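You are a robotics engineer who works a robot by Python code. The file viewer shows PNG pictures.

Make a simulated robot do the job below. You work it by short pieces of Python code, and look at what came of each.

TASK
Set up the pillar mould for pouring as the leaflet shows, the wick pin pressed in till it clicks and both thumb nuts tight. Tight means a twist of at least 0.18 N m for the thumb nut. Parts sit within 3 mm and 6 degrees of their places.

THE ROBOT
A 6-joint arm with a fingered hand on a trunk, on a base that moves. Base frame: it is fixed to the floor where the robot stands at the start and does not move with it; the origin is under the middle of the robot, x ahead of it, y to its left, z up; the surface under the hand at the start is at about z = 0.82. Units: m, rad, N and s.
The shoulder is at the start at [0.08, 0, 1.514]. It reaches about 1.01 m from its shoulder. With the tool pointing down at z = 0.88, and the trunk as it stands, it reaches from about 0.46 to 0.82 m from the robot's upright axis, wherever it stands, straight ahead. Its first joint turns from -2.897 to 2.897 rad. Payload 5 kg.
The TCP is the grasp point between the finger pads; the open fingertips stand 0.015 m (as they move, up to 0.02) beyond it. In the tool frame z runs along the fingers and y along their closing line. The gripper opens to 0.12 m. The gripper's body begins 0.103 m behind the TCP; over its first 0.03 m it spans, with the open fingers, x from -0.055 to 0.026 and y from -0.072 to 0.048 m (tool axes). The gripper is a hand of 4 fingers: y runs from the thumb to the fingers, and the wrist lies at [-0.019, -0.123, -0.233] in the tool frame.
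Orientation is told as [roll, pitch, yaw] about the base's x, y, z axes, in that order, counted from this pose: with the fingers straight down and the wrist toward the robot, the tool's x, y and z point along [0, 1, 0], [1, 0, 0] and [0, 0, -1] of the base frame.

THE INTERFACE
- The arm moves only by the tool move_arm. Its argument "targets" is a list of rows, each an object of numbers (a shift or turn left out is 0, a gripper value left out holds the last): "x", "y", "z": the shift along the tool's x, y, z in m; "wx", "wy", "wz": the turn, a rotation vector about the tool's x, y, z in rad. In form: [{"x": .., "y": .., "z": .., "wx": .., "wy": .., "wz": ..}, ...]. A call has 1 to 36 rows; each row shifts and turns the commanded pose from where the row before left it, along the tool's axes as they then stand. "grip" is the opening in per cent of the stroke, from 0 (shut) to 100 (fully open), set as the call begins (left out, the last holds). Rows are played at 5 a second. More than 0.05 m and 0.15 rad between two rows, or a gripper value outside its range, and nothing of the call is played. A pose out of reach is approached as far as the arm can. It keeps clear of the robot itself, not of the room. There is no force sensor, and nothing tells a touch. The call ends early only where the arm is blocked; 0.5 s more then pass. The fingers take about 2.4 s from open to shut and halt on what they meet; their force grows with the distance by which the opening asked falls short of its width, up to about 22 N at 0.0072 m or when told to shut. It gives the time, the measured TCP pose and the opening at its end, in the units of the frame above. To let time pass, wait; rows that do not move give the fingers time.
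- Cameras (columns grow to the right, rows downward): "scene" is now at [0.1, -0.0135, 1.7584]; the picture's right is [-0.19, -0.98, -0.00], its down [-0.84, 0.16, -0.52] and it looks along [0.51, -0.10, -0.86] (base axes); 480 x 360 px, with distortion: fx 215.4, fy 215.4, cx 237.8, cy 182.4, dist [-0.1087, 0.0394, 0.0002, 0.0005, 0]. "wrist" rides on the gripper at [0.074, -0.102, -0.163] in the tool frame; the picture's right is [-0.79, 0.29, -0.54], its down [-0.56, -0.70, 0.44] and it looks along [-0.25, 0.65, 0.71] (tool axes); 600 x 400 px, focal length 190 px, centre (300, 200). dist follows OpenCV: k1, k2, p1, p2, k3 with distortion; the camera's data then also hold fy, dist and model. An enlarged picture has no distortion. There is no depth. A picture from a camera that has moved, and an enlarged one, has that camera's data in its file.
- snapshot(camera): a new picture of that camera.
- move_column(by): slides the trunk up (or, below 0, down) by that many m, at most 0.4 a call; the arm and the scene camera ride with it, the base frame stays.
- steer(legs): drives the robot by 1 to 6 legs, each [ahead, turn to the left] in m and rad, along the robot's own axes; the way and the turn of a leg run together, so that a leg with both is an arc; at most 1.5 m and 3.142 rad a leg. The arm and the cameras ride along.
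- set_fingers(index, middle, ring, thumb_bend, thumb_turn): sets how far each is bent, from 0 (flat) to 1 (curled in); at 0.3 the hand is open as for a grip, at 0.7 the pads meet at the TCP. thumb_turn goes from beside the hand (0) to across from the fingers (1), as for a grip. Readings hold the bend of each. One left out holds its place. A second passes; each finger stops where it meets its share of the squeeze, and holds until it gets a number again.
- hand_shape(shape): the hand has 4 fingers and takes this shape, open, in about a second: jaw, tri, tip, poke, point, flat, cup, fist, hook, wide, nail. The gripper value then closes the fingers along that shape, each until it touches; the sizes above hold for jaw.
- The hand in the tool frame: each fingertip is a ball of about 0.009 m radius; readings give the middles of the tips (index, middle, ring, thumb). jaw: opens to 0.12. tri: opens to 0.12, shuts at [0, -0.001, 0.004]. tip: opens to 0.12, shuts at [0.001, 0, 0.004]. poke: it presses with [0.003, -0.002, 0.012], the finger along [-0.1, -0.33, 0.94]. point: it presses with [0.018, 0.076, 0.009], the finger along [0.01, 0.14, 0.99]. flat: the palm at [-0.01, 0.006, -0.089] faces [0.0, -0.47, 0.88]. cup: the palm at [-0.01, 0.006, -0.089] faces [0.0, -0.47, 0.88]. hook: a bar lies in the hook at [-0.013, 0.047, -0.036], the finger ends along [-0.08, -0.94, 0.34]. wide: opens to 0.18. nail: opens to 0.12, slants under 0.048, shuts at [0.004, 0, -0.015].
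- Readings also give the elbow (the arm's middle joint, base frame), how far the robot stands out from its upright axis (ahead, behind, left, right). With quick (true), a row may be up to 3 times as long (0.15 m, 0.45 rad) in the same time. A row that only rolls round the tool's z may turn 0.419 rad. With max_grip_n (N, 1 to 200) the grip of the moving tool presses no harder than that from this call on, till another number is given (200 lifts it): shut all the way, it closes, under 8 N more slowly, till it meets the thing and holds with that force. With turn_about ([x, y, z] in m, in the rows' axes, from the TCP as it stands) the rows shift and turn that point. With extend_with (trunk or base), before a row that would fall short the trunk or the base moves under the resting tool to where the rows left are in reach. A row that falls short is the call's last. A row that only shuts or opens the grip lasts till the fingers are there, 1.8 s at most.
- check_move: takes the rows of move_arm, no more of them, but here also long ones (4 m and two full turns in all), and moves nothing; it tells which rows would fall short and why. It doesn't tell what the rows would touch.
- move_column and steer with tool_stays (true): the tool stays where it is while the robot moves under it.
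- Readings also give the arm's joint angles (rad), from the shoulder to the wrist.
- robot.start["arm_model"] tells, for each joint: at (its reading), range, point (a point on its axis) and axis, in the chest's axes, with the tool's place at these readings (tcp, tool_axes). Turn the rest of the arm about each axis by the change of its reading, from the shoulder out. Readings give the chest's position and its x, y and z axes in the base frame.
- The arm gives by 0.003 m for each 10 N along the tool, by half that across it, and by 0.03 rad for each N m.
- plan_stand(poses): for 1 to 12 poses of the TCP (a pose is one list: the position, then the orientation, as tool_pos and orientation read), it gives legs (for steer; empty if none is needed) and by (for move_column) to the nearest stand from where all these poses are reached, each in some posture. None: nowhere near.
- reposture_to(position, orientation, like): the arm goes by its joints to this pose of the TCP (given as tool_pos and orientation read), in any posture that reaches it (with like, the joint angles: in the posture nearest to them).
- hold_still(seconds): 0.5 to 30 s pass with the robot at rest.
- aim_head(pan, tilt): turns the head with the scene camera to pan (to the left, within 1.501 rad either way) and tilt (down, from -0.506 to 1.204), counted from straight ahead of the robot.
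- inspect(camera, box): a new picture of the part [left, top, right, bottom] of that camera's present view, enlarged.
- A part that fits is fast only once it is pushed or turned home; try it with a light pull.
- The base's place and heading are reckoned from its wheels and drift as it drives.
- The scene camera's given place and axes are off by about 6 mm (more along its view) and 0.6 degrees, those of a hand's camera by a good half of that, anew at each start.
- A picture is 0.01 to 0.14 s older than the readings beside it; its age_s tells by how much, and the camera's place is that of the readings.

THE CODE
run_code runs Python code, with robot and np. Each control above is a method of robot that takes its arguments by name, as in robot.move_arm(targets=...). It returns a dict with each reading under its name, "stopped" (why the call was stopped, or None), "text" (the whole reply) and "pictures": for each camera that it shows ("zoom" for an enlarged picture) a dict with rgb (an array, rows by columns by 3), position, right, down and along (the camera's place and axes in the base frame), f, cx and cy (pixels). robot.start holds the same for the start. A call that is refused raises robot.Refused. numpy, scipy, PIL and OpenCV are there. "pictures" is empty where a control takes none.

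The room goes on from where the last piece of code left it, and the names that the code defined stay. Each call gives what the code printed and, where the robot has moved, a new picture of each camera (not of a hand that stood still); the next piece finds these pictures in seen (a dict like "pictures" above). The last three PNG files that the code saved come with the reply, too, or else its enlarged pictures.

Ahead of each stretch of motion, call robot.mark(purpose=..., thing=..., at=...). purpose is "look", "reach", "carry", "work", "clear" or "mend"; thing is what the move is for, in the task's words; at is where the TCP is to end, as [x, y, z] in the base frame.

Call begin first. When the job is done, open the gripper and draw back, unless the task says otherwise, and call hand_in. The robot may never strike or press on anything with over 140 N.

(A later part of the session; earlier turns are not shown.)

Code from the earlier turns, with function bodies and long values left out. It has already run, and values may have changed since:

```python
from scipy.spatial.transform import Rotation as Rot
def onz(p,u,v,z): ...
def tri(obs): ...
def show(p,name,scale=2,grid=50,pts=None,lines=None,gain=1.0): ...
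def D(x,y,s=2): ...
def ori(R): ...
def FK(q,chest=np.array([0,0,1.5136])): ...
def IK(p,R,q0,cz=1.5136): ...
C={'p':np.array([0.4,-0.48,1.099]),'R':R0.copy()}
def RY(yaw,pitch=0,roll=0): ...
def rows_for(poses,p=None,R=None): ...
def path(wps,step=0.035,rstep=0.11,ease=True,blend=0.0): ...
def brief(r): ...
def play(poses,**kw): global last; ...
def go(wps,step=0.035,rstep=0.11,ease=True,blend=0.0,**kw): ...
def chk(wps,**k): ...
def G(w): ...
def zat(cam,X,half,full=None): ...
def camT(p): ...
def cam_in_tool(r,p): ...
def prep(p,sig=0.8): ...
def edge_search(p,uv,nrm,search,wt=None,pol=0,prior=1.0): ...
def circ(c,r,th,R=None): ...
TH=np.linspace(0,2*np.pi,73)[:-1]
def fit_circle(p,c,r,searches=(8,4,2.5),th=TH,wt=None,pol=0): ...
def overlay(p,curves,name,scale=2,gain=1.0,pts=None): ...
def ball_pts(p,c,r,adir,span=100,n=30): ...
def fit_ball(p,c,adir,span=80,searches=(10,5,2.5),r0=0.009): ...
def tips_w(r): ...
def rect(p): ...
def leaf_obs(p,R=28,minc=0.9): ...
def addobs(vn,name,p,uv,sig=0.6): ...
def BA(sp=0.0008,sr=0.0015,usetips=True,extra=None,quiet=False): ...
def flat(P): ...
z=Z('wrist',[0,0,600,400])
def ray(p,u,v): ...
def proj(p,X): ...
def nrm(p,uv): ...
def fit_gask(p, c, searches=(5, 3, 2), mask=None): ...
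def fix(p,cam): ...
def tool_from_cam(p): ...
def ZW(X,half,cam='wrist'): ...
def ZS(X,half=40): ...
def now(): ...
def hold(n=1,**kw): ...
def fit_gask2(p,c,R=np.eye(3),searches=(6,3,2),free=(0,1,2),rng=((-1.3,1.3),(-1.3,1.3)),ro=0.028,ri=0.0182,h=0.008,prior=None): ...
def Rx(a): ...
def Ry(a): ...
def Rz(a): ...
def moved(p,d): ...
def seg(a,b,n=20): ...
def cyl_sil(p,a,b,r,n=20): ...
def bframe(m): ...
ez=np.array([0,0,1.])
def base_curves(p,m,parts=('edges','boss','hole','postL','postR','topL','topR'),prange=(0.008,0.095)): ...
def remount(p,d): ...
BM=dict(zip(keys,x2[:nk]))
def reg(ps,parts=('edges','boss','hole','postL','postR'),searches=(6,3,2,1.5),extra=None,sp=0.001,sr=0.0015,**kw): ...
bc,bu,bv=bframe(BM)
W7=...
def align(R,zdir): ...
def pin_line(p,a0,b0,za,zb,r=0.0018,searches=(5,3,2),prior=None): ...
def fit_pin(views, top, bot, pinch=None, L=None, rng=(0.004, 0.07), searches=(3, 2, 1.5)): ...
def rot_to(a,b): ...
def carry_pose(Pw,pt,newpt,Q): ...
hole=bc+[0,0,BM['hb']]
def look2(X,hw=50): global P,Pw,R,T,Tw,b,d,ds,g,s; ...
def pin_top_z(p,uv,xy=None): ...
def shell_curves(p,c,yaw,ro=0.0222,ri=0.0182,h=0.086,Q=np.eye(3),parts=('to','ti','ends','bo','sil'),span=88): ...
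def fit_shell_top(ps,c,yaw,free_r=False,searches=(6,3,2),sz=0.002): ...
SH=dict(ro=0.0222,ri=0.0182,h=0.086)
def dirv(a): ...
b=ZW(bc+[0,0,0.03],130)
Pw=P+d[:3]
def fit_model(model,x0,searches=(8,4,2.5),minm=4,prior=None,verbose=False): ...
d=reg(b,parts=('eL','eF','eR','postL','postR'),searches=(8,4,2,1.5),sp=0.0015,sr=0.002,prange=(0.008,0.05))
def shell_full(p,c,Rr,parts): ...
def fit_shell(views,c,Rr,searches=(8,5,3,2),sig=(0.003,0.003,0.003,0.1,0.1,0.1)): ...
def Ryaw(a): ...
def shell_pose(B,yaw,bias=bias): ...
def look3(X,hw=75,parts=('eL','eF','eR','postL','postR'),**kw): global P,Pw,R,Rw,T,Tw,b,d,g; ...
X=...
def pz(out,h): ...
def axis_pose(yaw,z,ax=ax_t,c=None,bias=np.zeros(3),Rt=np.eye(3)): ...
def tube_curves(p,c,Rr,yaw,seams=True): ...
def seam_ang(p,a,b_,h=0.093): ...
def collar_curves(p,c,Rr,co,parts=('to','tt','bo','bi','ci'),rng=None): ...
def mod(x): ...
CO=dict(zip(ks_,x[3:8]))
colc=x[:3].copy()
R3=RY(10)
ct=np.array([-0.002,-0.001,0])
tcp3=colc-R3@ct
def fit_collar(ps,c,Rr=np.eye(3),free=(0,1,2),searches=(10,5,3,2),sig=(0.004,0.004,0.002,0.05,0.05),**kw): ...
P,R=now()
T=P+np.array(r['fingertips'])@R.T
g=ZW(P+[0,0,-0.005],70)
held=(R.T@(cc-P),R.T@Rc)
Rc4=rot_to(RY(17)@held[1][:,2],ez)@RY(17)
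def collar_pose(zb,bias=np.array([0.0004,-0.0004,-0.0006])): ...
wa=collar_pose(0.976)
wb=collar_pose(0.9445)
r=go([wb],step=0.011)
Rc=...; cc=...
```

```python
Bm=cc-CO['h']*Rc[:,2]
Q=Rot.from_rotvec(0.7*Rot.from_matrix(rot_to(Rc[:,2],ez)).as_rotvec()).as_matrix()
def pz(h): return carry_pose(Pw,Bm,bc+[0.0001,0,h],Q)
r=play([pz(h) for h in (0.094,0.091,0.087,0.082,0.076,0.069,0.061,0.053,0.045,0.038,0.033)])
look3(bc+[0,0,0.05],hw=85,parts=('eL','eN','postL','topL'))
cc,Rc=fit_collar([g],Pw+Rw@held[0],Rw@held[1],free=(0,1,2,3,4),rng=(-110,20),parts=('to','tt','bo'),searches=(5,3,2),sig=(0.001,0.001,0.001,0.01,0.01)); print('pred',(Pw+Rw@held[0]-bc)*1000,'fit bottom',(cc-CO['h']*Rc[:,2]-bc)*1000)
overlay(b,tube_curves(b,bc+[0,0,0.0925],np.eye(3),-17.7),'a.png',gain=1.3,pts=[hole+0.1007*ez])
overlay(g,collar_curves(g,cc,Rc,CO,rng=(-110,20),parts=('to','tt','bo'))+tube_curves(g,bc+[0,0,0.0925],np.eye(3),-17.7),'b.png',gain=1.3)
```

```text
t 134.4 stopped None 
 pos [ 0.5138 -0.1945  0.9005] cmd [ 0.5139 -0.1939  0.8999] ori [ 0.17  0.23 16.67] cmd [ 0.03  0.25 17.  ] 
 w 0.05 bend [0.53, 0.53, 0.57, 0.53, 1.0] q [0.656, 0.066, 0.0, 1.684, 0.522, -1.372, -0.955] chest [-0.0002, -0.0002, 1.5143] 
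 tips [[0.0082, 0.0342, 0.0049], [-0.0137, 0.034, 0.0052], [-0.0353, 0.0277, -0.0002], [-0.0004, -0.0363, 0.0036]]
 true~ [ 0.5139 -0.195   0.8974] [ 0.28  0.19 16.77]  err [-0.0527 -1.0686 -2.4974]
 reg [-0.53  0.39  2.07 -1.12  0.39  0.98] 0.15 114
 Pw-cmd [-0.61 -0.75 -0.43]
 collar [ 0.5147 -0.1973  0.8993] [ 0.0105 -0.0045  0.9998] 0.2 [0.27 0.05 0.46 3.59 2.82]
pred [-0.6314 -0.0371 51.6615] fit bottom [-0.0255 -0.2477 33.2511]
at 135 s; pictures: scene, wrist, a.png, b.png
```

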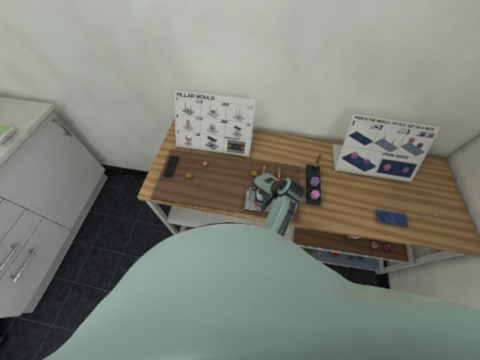

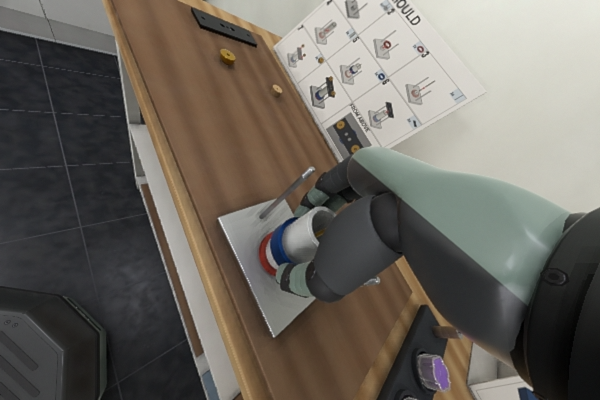

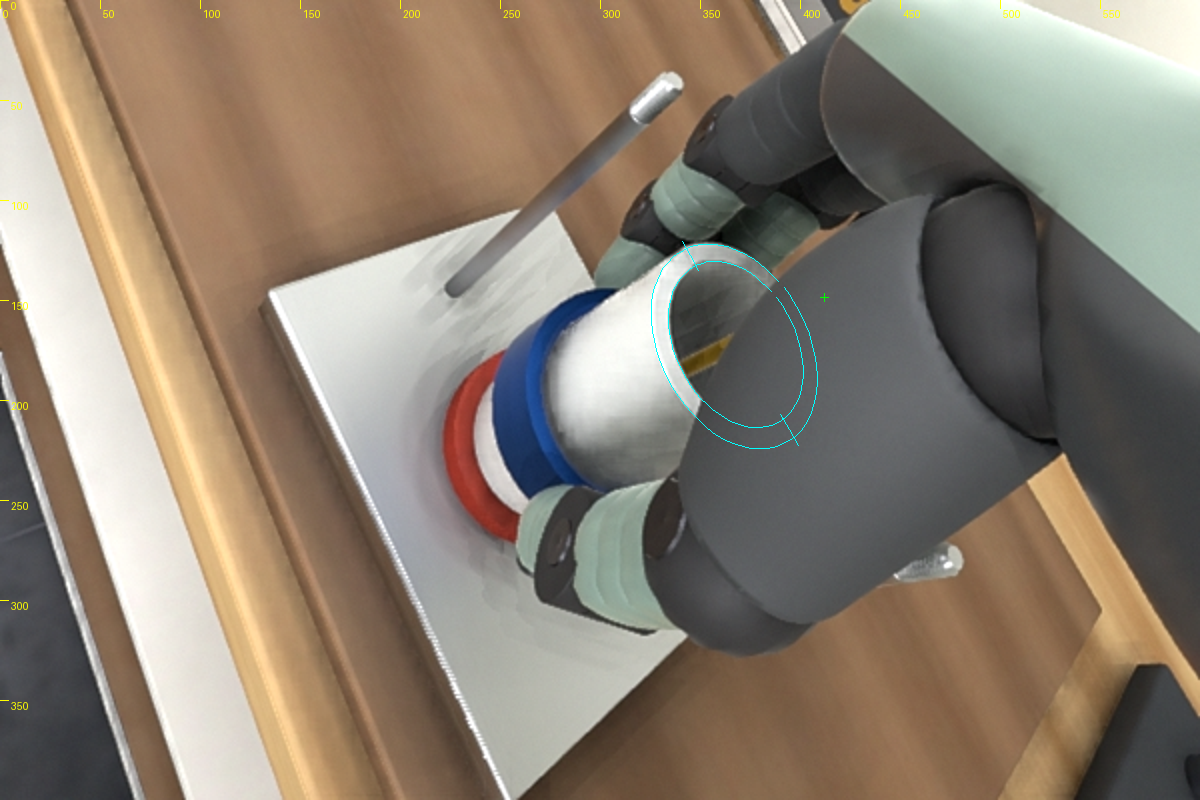

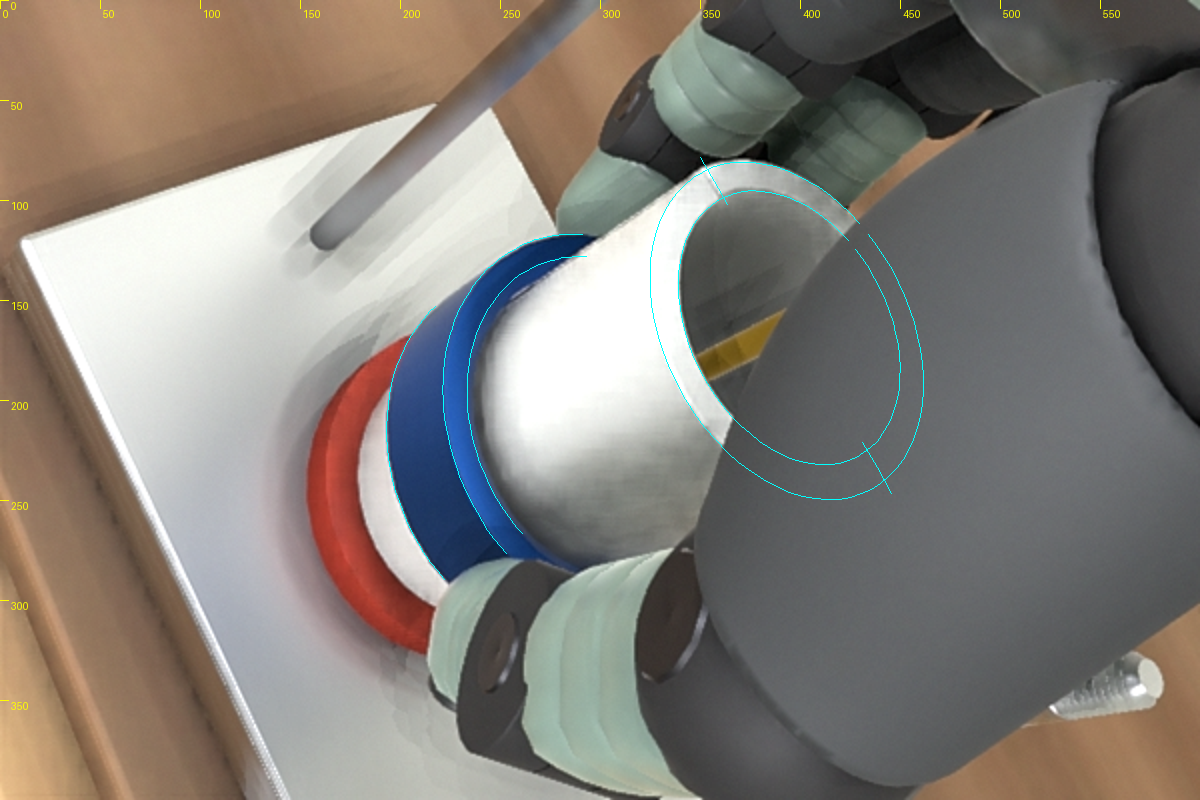

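```python
p0=C['p'].copy(); Rn=C['R']
r=play([(p0+[0,0,-dz],Rn) for dz in (0.004,0.01,0.016,0.020,0.0228)])
look3(bc+[0,0,0.04],hw=85,parts=('eL','eN','postL','topL'))
cc,Rc=fit_collar([g],Pw+Rw@held[0],Rw@held[1],free=(0,1,2,3,4),rng=(-100,20),parts=('to','tt','bo'),searches=(5,3,2),sig=(0.001,0.001,0.001,0.01,0.01)); print('pred',(Pw+Rw@held[0]-bc)*1000,'fit bottom',(cc-CO['h']*Rc[:,2]-bc)*1000)
overlay(g,collar_curves(g,cc,Rc,CO,rng=(-100,20),parts=('to','tt','bo'))+tube_curves(g,bc+[0,0,0.0925],np.eye(3),-17.7),'b.png',gain=1.3)
```

```text
t 135.8 stopped None 
 pos [ 0.5135 -0.1937  0.8758] cmd [ 0.5139 -0.1939  0.8771] ori [ 0.17  0.34 16.67] cmd [ 0.03  0.25 17.  ] 
 w 0.05 bend [0.53, 0.53, 0.57, 0.53, 1.0] q [0.658, 0.065, 0.0, 1.616, 0.529, -1.312, -0.99] chest [-0.0002, -0.0002, 1.5143] 
 tips [[0.0082, 0.0342, 0.0049], [-0.0137, 0.034, 0.0052], [-0.0353, 0.0277, -0.0002], [-0.0004, -0.0363, 0.0036]]
 true~ [ 0.5143 -0.1948  0.8767] [ 0.2   0.18 16.73]  err [ 0.3965 -0.8642 -0.3694]
 reg [-0.91 -0.36 -0.48  0.07  0.72  0.99] 0.13 112
 Pw-cmd [-0.59 -1.1  -0.94]
 collar [ 0.5149 -0.1977  0.8757] [ 0.0113 -0.0038  0.9998] 0.22 [0.29 0.06 0.5  3.92 2.99]
pred [-0.6131 -0.3908 28.3473] fit bottom [ 0.0947 -0.664   9.7165]
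at 136 s; pictures: scene, wrist, b.png
```

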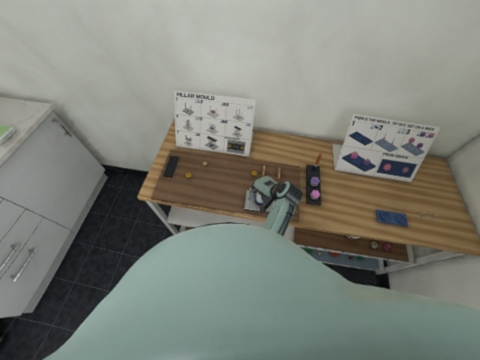

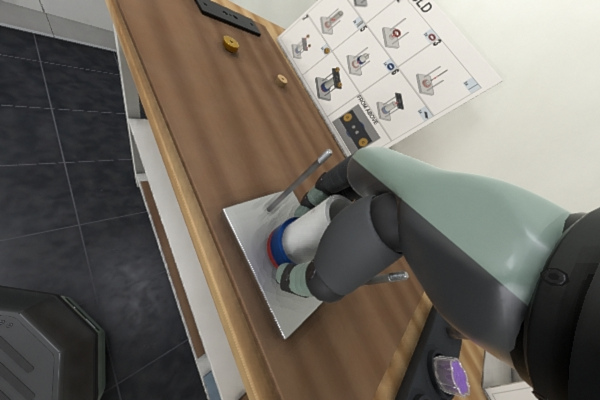

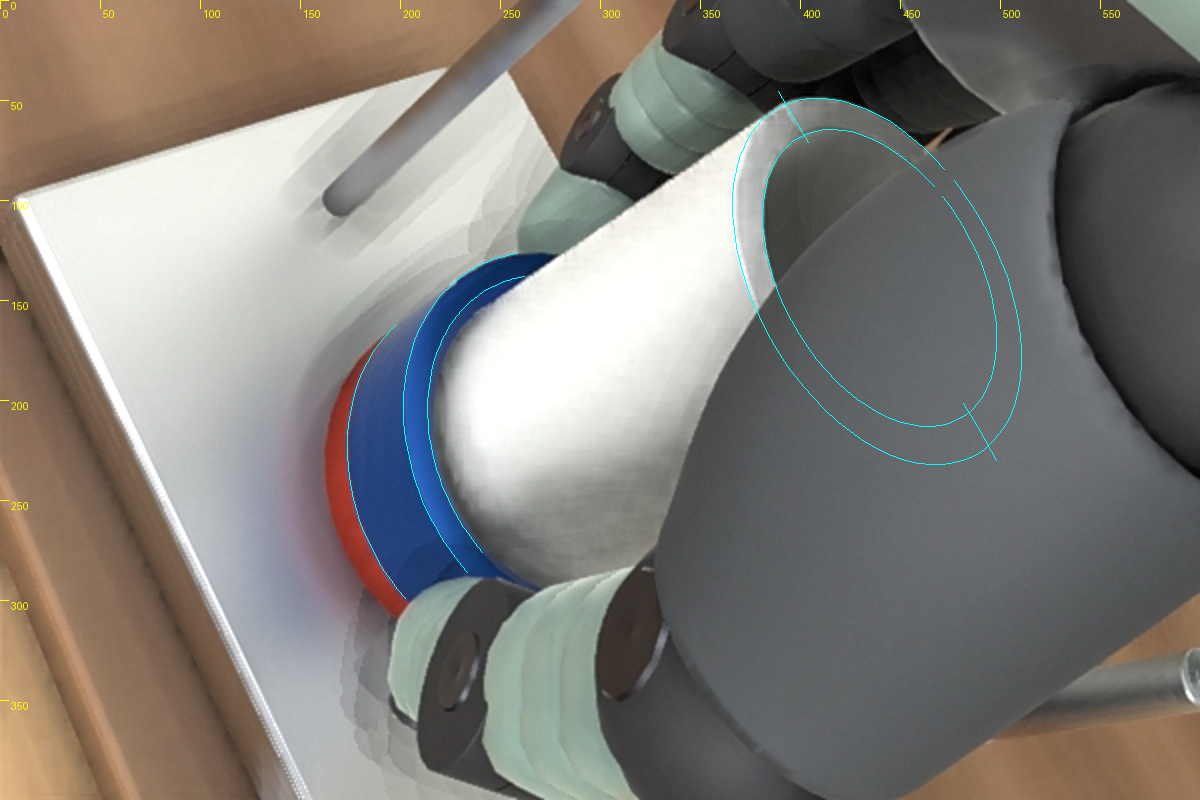

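```python
robot.mark(purpose='carry',thing='blue collar',at=list(C['p']-[0,0,0.0012]))
go([(C['p']-[0,0,0.0012],C['R'])])
look3(bc+[0,0,0.02],90)
show(b,'a.png',2)
s=ZS(bc+[0,0,0.04],50); show(s,'b.png',2)
```

```text
t 136.4 stopped None 
 pos [ 0.5138 -0.1944  0.8742] cmd [ 0.5139 -0.1939  0.8759] ori [ 0.17  0.34 16.67] cmd [ 0.03  0.25 17.  ] 
 w 0.05 bend [0.53, 0.53, 0.57, 0.53, 1.0] q [0.656, 0.065, 0.0, 1.613, 0.529, -1.309, -0.991] chest [-0.0002, -0.0002, 1.5143] 
 tips [[0.0082, 0.0342, 0.0049], [-0.0137, 0.034, 0.0052], [-0.0353, 0.0277, -0.0002], [-0.0004, -0.0363, 0.0036]]
 true~ [ 0.5134 -0.1953  0.8754] [ 0.21  0.21 16.63]  err [-0.5457 -1.3669 -0.5411]
 reg [ 0.11  0.71 -0.06 -0.74  1.13  1.09] 0.14 100
 Pw-cmd [-0.57 -0.65 -0.7 ]
at 136 s; pictures: scene, wrist, a.png, b.png
```

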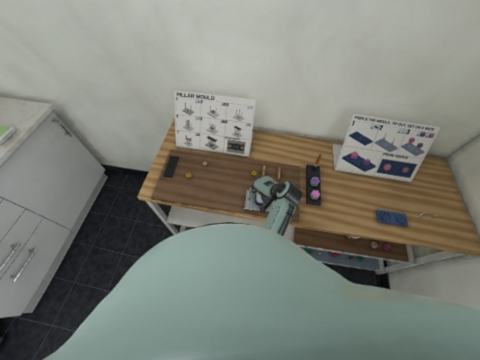

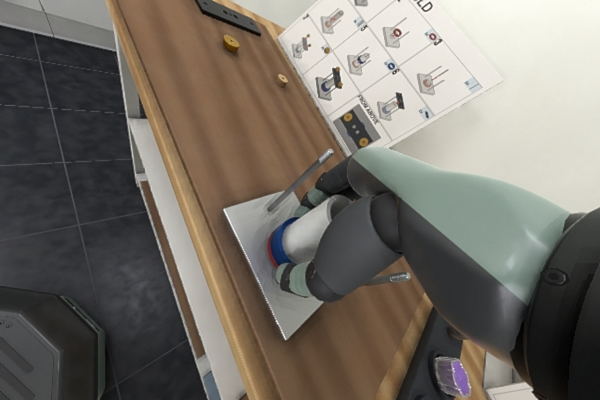

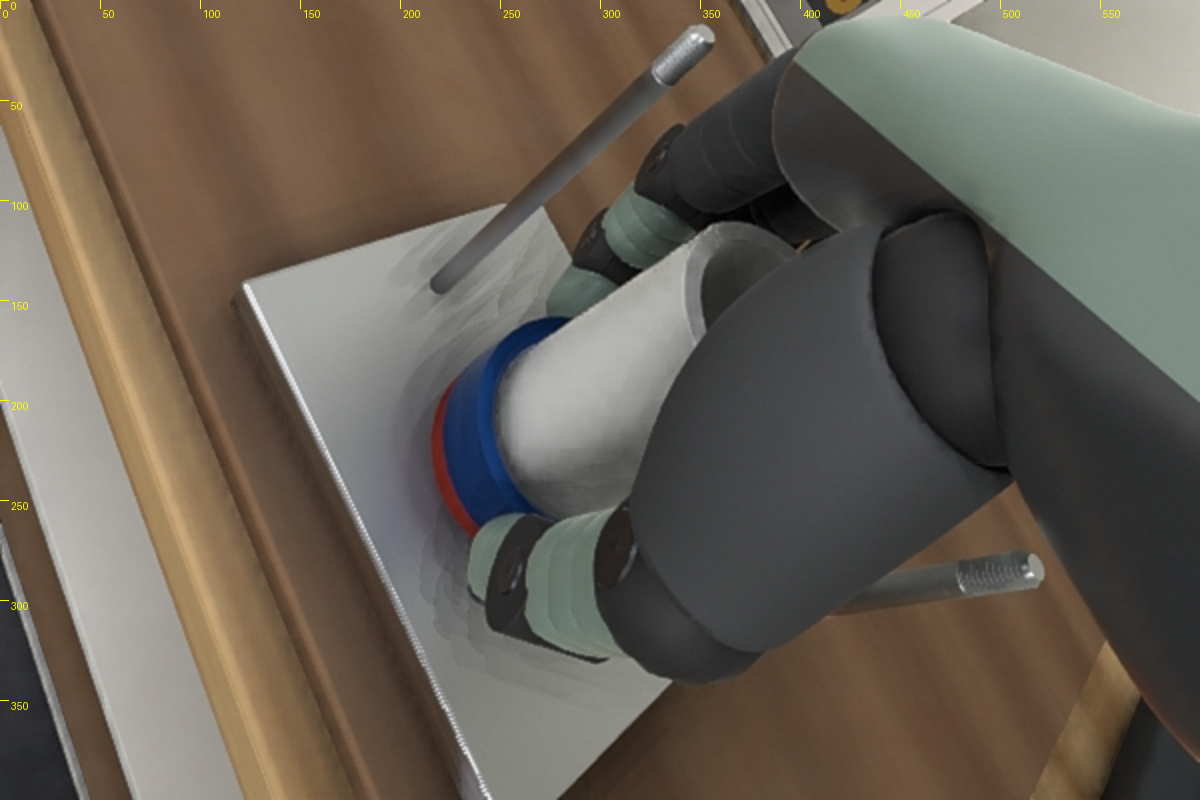

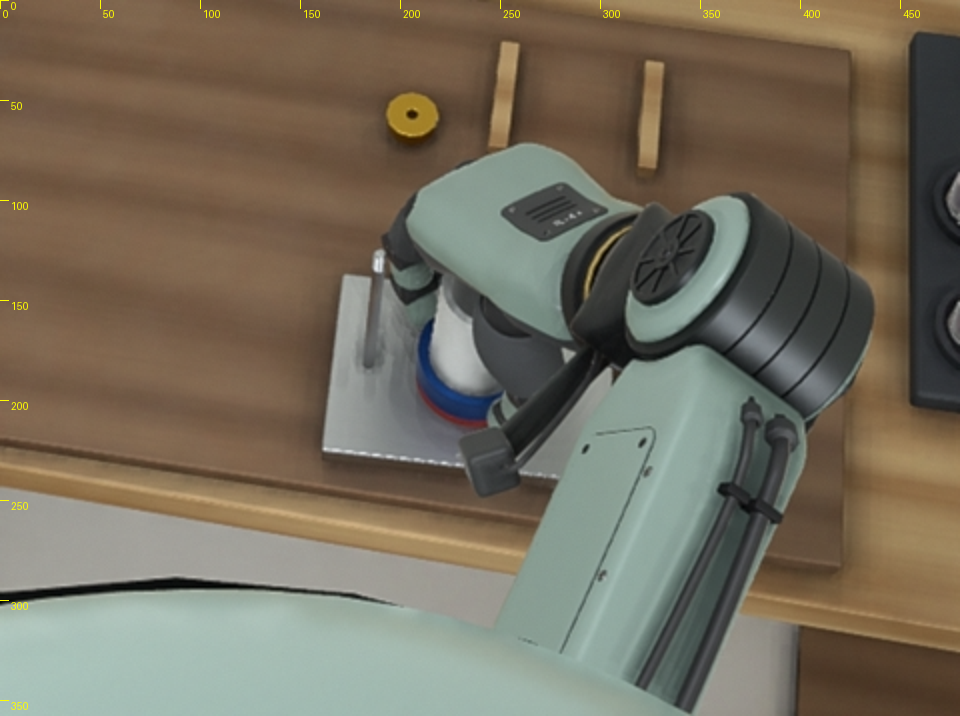

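```python
top=np.array([C['p'][0],C['p'][1],1.0])
robot.mark(purpose='clear',thing='blue collar',at=list(top))
hold(1,grip=G(0.067))
go([(top,C['R'])],step=0.025)
look3(bc+[0,0,0.04],90,parts=('edges','postL','postR'))
show(b,'a.png',2)
s=ZS(bc+[0,0,0.04],40); show(s,'b.png',2)
```

```text
t 137.8 stopped None 
 pos [ 0.5138 -0.1946  0.8746] cmd [ 0.5139 -0.1939  0.8759] ori [ 0.06  0.23 16.67] cmd [ 0.03  0.25 17.  ] 
 w 0.0651 bend [0.48, 0.48, 0.48, 0.49, 1.0] q [0.656, 0.065, 0.0, 1.613, 0.529, -1.309, -0.991] chest [-0.0003, -0.0002, 1.5143] 
 tips [[0.0086, 0.0424, 0.0055], [-0.0142, 0.0421, 0.0056], [-0.0358, 0.0433, 0.0012], [0.0004, -0.0442, 0.0036]]
t 139.6 stopped None 
 pos [ 0.5132 -0.1939  0.9996] cmd [ 0.5139 -0.1939  1.    ] ori [ 0.17  0.23 16.67] cmd [ 0.03  0.25 17.  ] 
 w 0.0652 bend [0.48, 0.48, 0.48, 0.49, 1.0] q [0.656, 0.115, 0.0, 1.92, 0.51, -1.62, -0.813] chest [-0.0003, -0.0003, 1.5143] 
 tips [[0.0086, 0.0424, 0.0055], [-0.0142, 0.0421, 0.0056], [-0.0358, 0.0433, 0.0012], [0.0004, -0.0442, 0.0036]]
 true~ [ 0.5141 -0.1947  0.9982] [ 0.18  0.09 16.71]  err [ 0.1658 -0.7758 -1.7739]
 reg [-1.16 -0.04  0.37 -0.48  0.89  1.05] 0.16 155
 Pw-cmd [-1.1  -0.77 -1.49]
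at 140 s; pictures: scene, wrist, a.png, b.png
```

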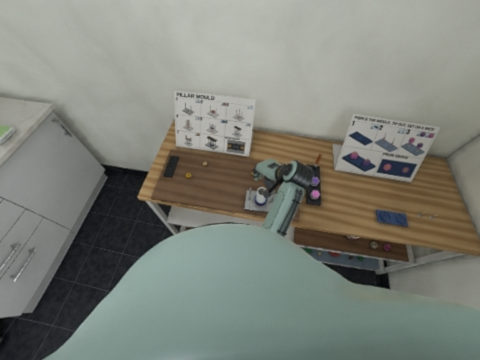

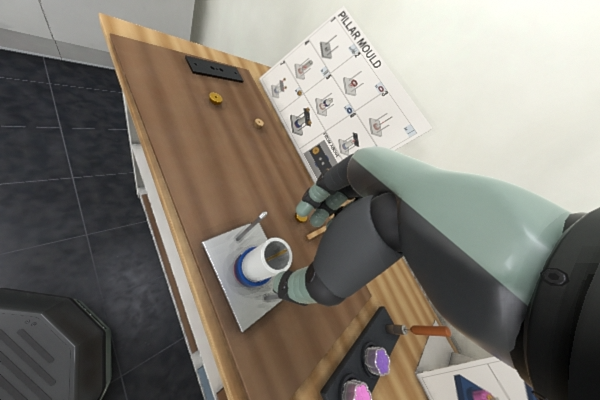

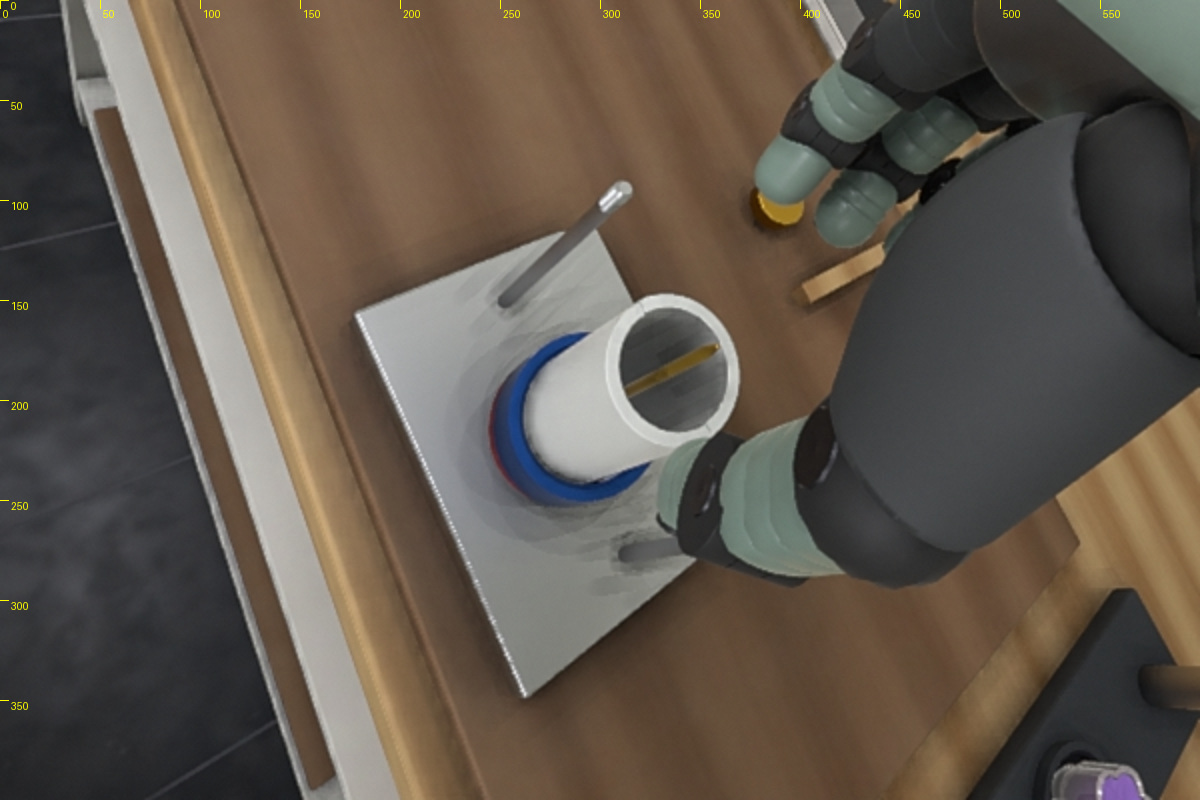

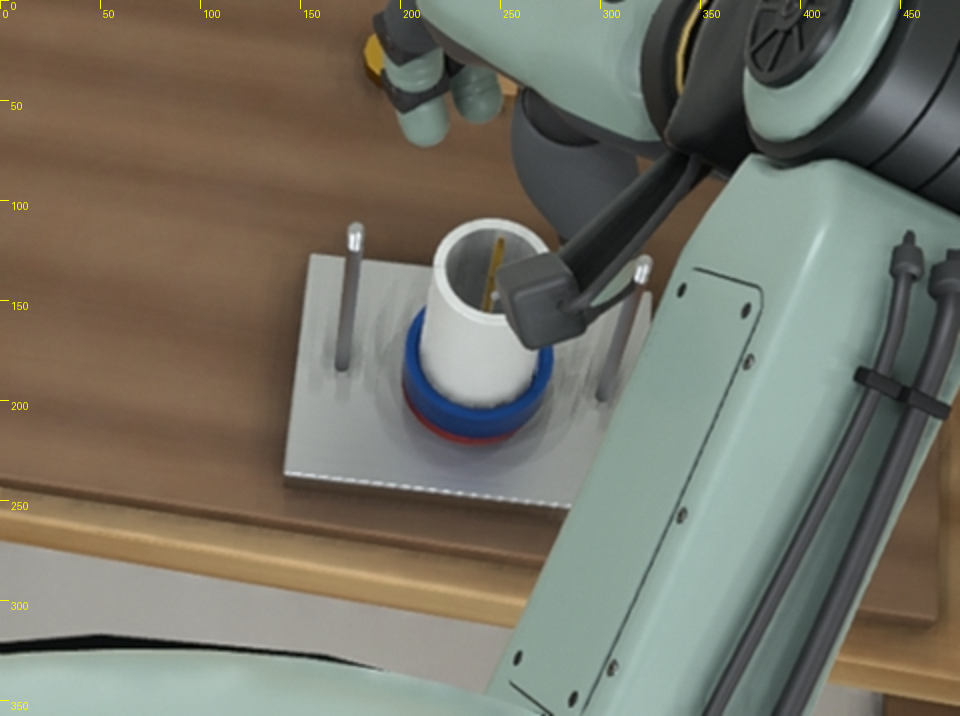

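```python
print(CO,SH,BM)
g=ZW(bc+[0,0,0.07],40); g=moved(g,d); show(g,'a.png',2)
pl=ZW(np.array([0.8,0.214,0.84]),40); pl=moved(pl,d); show(pl,'b.png',2,gain=2.0)
show(W7['plate'],'c.png',2,gain=2.0)
```

```text
{'ro': np.float64(0.02889072307047153), 'rt': np.float64(0.025103074661064487), 'ri': np.float64(0.02305867045752917), 'h': np.float64(0.017692284154704696), 'ch': np.float64(0.0020277501878442814)} {'ro': np.float64(0.022246207077466162), 'ri': np.float64(0.018073627848661736), 'h': 0.084} {'cx': np.float64(0.5145796860365668), 'cy': np.float64(-0.19701462294829974), 'yaw': np.float64(1.2623752035971647), 'zp': np.float64(0.8483111139101822), 'hb': np.float64(0.016455653315285996), 'a': np.float64(0.06957773542598646), 'b': np.float64(0.049527381786735304), 's': np.float64(0.051710823567309924), 'rp': np.float64(0.002928977140669442), 'rb': np.float64(0.01543302311506868), 'rh': np.float64(0.0033508843628686905), 'hp': np.float64(0.11291310292834811), 'rt': np.float64(0.0020134578777222605)}
at 140 s; pictures: a.png, b.png, c.png
```

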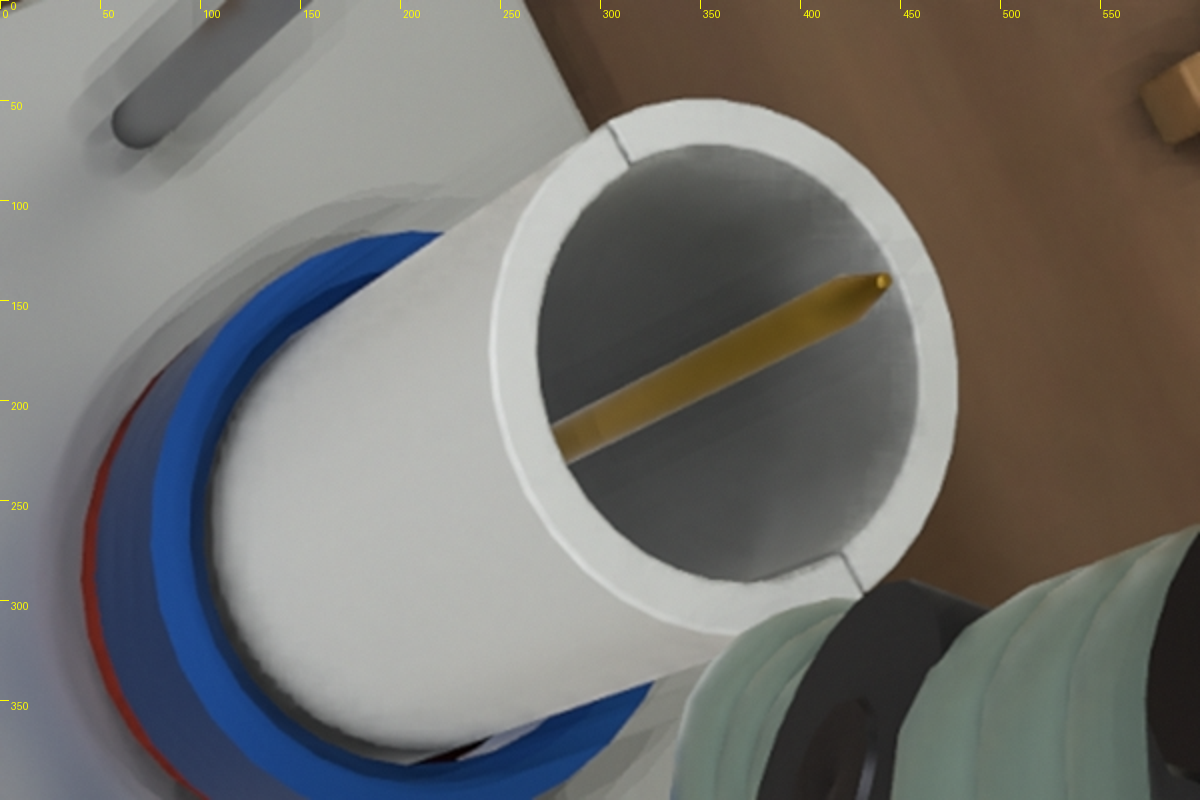

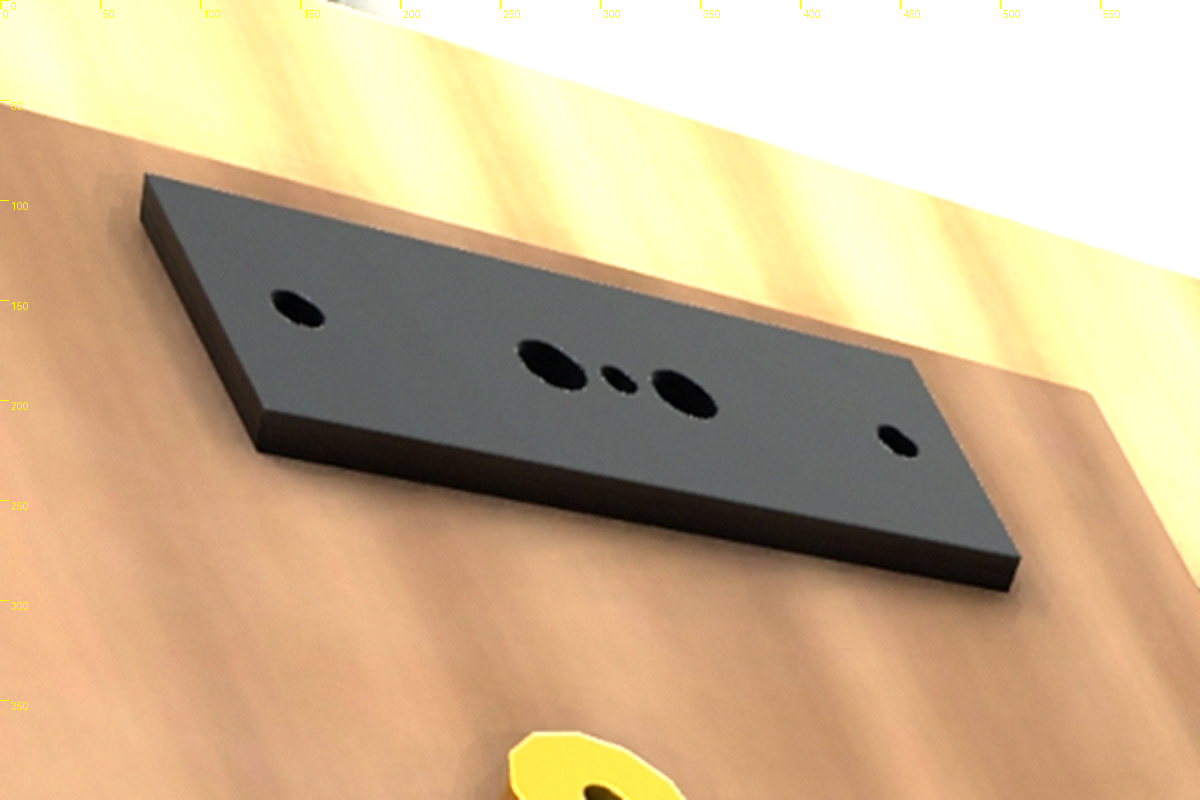

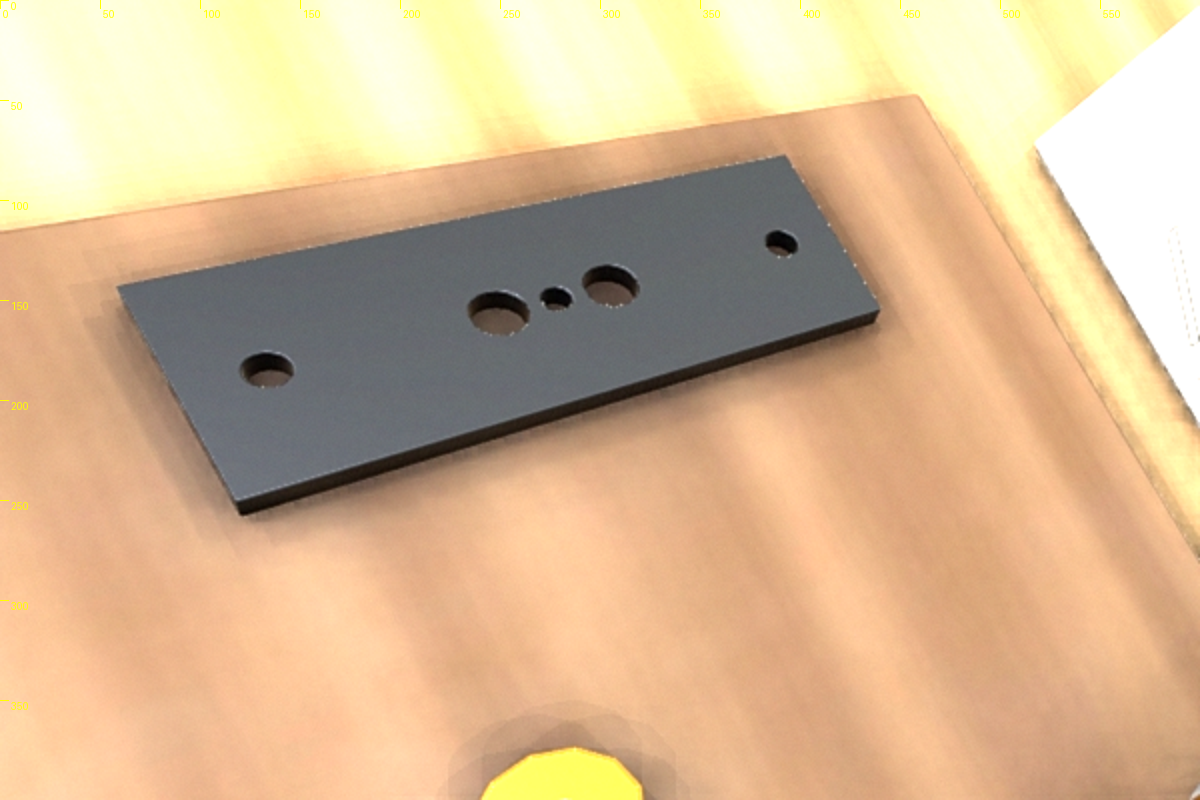

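```python
seam_ang(g,(620,145),(853,573))
cc,Rc=fit_collar([g],bc+[0,0,0.008+CO['h']],free=(0,1,2),rng=(-80,80))
print((cc-bc)*1000)
ct,rt_,e=fit_circle(g,bc+[0,0,0.0925],SH['ri'],(6,3,2)); print((ct-bc)*1000,rt_,e)
print('pin',(onz(g,*D(882,282),pin_top_z)-bc)*1000)
overlay(g,collar_curves(g,cc,Rc,CO)+[circ(ct,rt_,TH)],'a.png',pts=[np.r_[bc[:2],pin_top_z]])
X=onz(g,*D(480,745),bc[2]+0.024); print((X-bc)*1000)
z=moved(ZW(X,12),d); show(z,'b.png',2,gain=1.3)
```

```text
seam 74.1 mid [-0.5145  0.0113 93.    ] 0.04040441890900653
 collar [ 0.5145 -0.1977  0.8738] [0. 0. 1.] 0.26 [0.14 0.05 0.45]
[-0.1281 -0.7316 25.4678]
[-0.3202 -0.0556 92.5   ] 0.01796573548693294 0.3676145375932558
Traceback (most recent call last):
  File "code92", line 6, in <module>
    print('pin',(onz(g,*D(882,282),pin_top_z)-bc)*1000)
                 ~~~^^^^^^^^^^^^^^^^^^^^^^^^^
  File "code4", line 11, in onz
    o,d=ray(p,u,v); return o+d*(z-o[2])/d[2]
                                ~^~~~~
TypeError: unsupported operand type(s) for -: 'function' and 'float'
at 140 s; pictures: none, as the robot has not moved
```

```python
print('pin',(onz(g,*D(882,282),0.9655)-bc)*1000)
overlay(g,collar_curves(g,cc,Rc,CO)+[circ(ct,rt_,TH)],'a.png',pts=[np.r_[bc[:2],0.9655]])
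X=onz(g,*D(480,745),bc[2]+0.024); print((X-bc)*1000)
z=moved(ZW(X,12),d); show(z,'b.png',2,gain=1.3)
```

```text
pin [ -0.0379  -0.1717 117.1889]
[-12.0511 -19.6241  24.    ]
at 140 s; pictures: a.png, b.png
```

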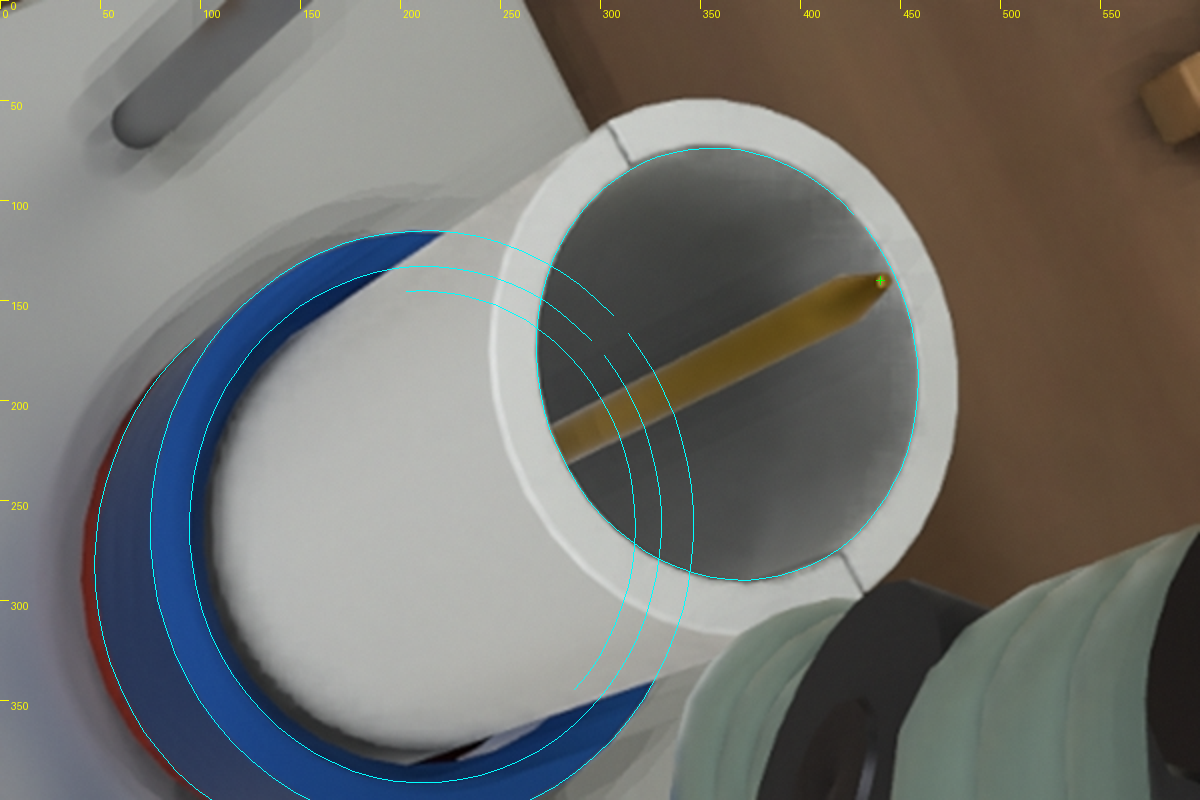

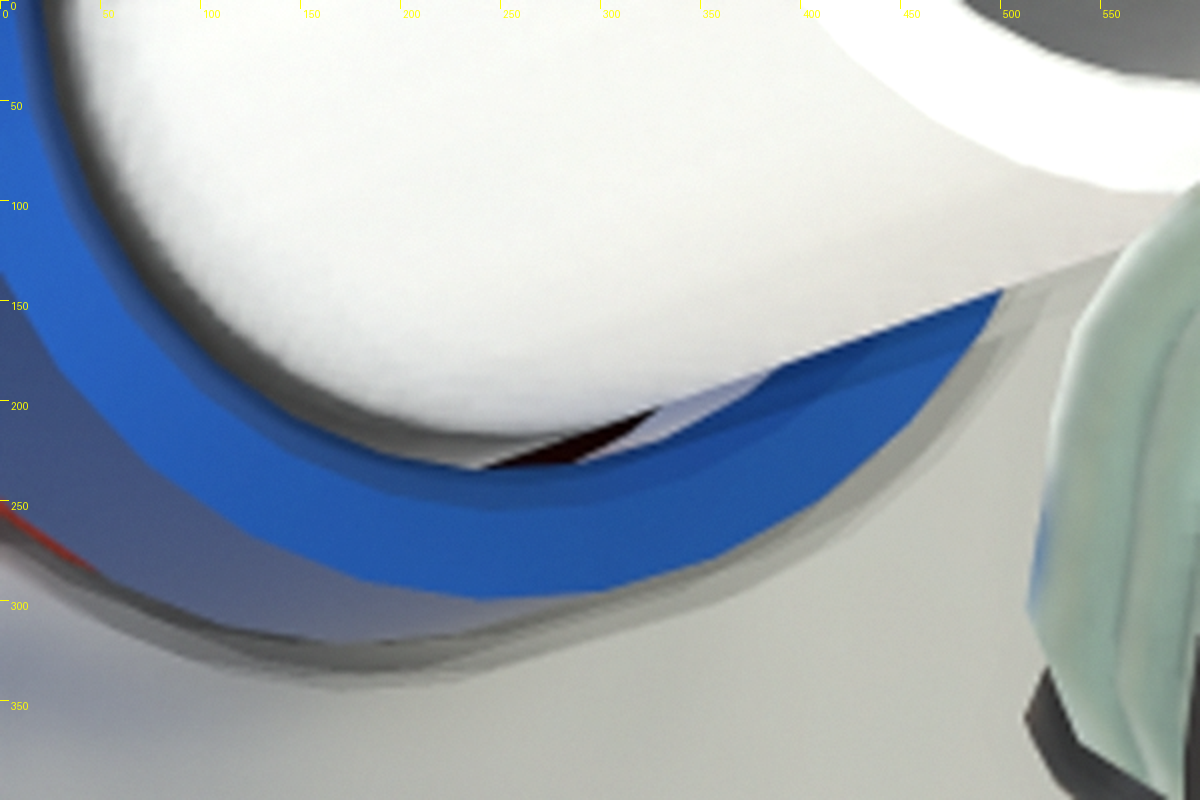

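```python
p7=W7['plate']
zt=0.8385
cor=[onz(p7,*D(*a),zt) for a in ((117,287),(785,155),(880,310),(238,501))]
print(np.array(cor))
hs=[onz(p7,*D(*a),zt) for a in ((267,369),(499,313),(556,298),(611,286),(782,243))]
print(np.array(hs))
print(tri([(p7,*D(267,369)),(pl,*D(298,308))]),tri([(p7,*D(556,298)),(pl,*D(619,379))]),tri([(p7,*D(782,243)),(pl,*D(898,441))]))
def plate_curves(p,c,Rr,PM,parts=('top','bot','holes')):
    u,v,w=Rr.T; out=[]
    K=[c+i*PM['a']*u+j*PM['b']*v for i,j in ((1,-1),(1,1),(-1,1),(-1,-1))]
    nr=[u,v,-u,-v]
    for i in range(4):
        if 'top' in parts or 't%d'%i in parts: out.append(seg(K[i],K[(i+1)%4],30)[1:-1])
        if ('bot' in parts or 'b%d'%i in parts) and (np.array(p['position'])-K[i])@nr[i]>0.02: out.append(seg(K[i],K[(i+1)%4],30)[1:-1]-PM['t']*w)
    for nm,s,r in (('hA',PM['s'],PM['rh']),('hB',-PM['s'],PM['rh']),('h0',0,PM['r0']),('pA',PM['sp'],PM['rp']),('pB',-PM['sp'],PM['rp'])):
        if 'holes' in parts or nm in parts: out.append(circ(c+s*u,r,TH[::3],Rr))
    return out
PM=dict(a=0.066,b=0.025,t=0.006,s=0.0517,rh=0.0045,r0=0.003,sp=0.011,rp=0.006)
keys=['a','b','t','s','rh','r0','sp','rp']
c0=np.mean(cor,0); v=hs[-1]-hs[0]; y0=np.degrees(np.arctan2(v[1],v[0])); print(c0,y0,np.linalg.norm(v))
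def mod(x):
    M=dict(zip(keys,x[4:])); Rr=Rz(np.degrees(x[3]))
    return [(p7,X,None,0) for X in plate_curves(p7,x[:3],Rr,M)]
x0=np.r_[c0,np.radians(y0),[PM[k] for k in keys]]
x,e,n=fit_model(mod,x0,(8,4,2,1.5),minm=2,prior=(x0,np.array([.01,.01,.003,.1]+[.003,.003,.003,.00005,.003,.003,.003,.003])))
print(x,e,n); PM=dict(zip(keys,x[4:])); print(PM)
overlay(p7,[m[1] for m in mod(x)],'a.png',gain=2)
```

```text
[[0.7466 0.2589 0.8385]
 [0.8719 0.2179 0.8385]
 [0.856  0.1707 0.8385]
 [0.7314 0.2119 0.8385]]
[[0.7522 0.2315 0.8385]
 [0.7907 0.2186 0.8385]
 [0.8017 0.2152 0.8385]
 [0.8125 0.2113 0.8385]
 [0.8514 0.1988 0.8385]]
(array([0.7508, 0.2312, 0.8411]), [0.0011, 0.0011]) (array([0.7996, 0.2147, 0.8416]), [0.001, 0.001]) (array([0.8484, 0.1982, 0.8421]), [0.001, 0.001])
[0.8015 0.2148 0.8385] -18.255400455896503 0.1044850110071695
[ 0.8006  0.2142  0.8406 -0.3178  0.0656  0.0247  0.0073  0.0517  0.0037  0.0027  0.0114  0.0054] 0.2037636685563647 288
{'a': np.float64(0.06557793239177068), 'b': np.float64(0.024715163924810418), 't': np.float64(0.007264444308434658), 's': np.float64(0.0517036262626227), 'rh': np.float64(0.0036818189774137956), 'r0': np.float64(0.002746432763591678), 'sp': np.float64(0.011422608104616164), 'rp': np.float64(0.005355223076616528)}
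at 140 s; pictures: a.png
```

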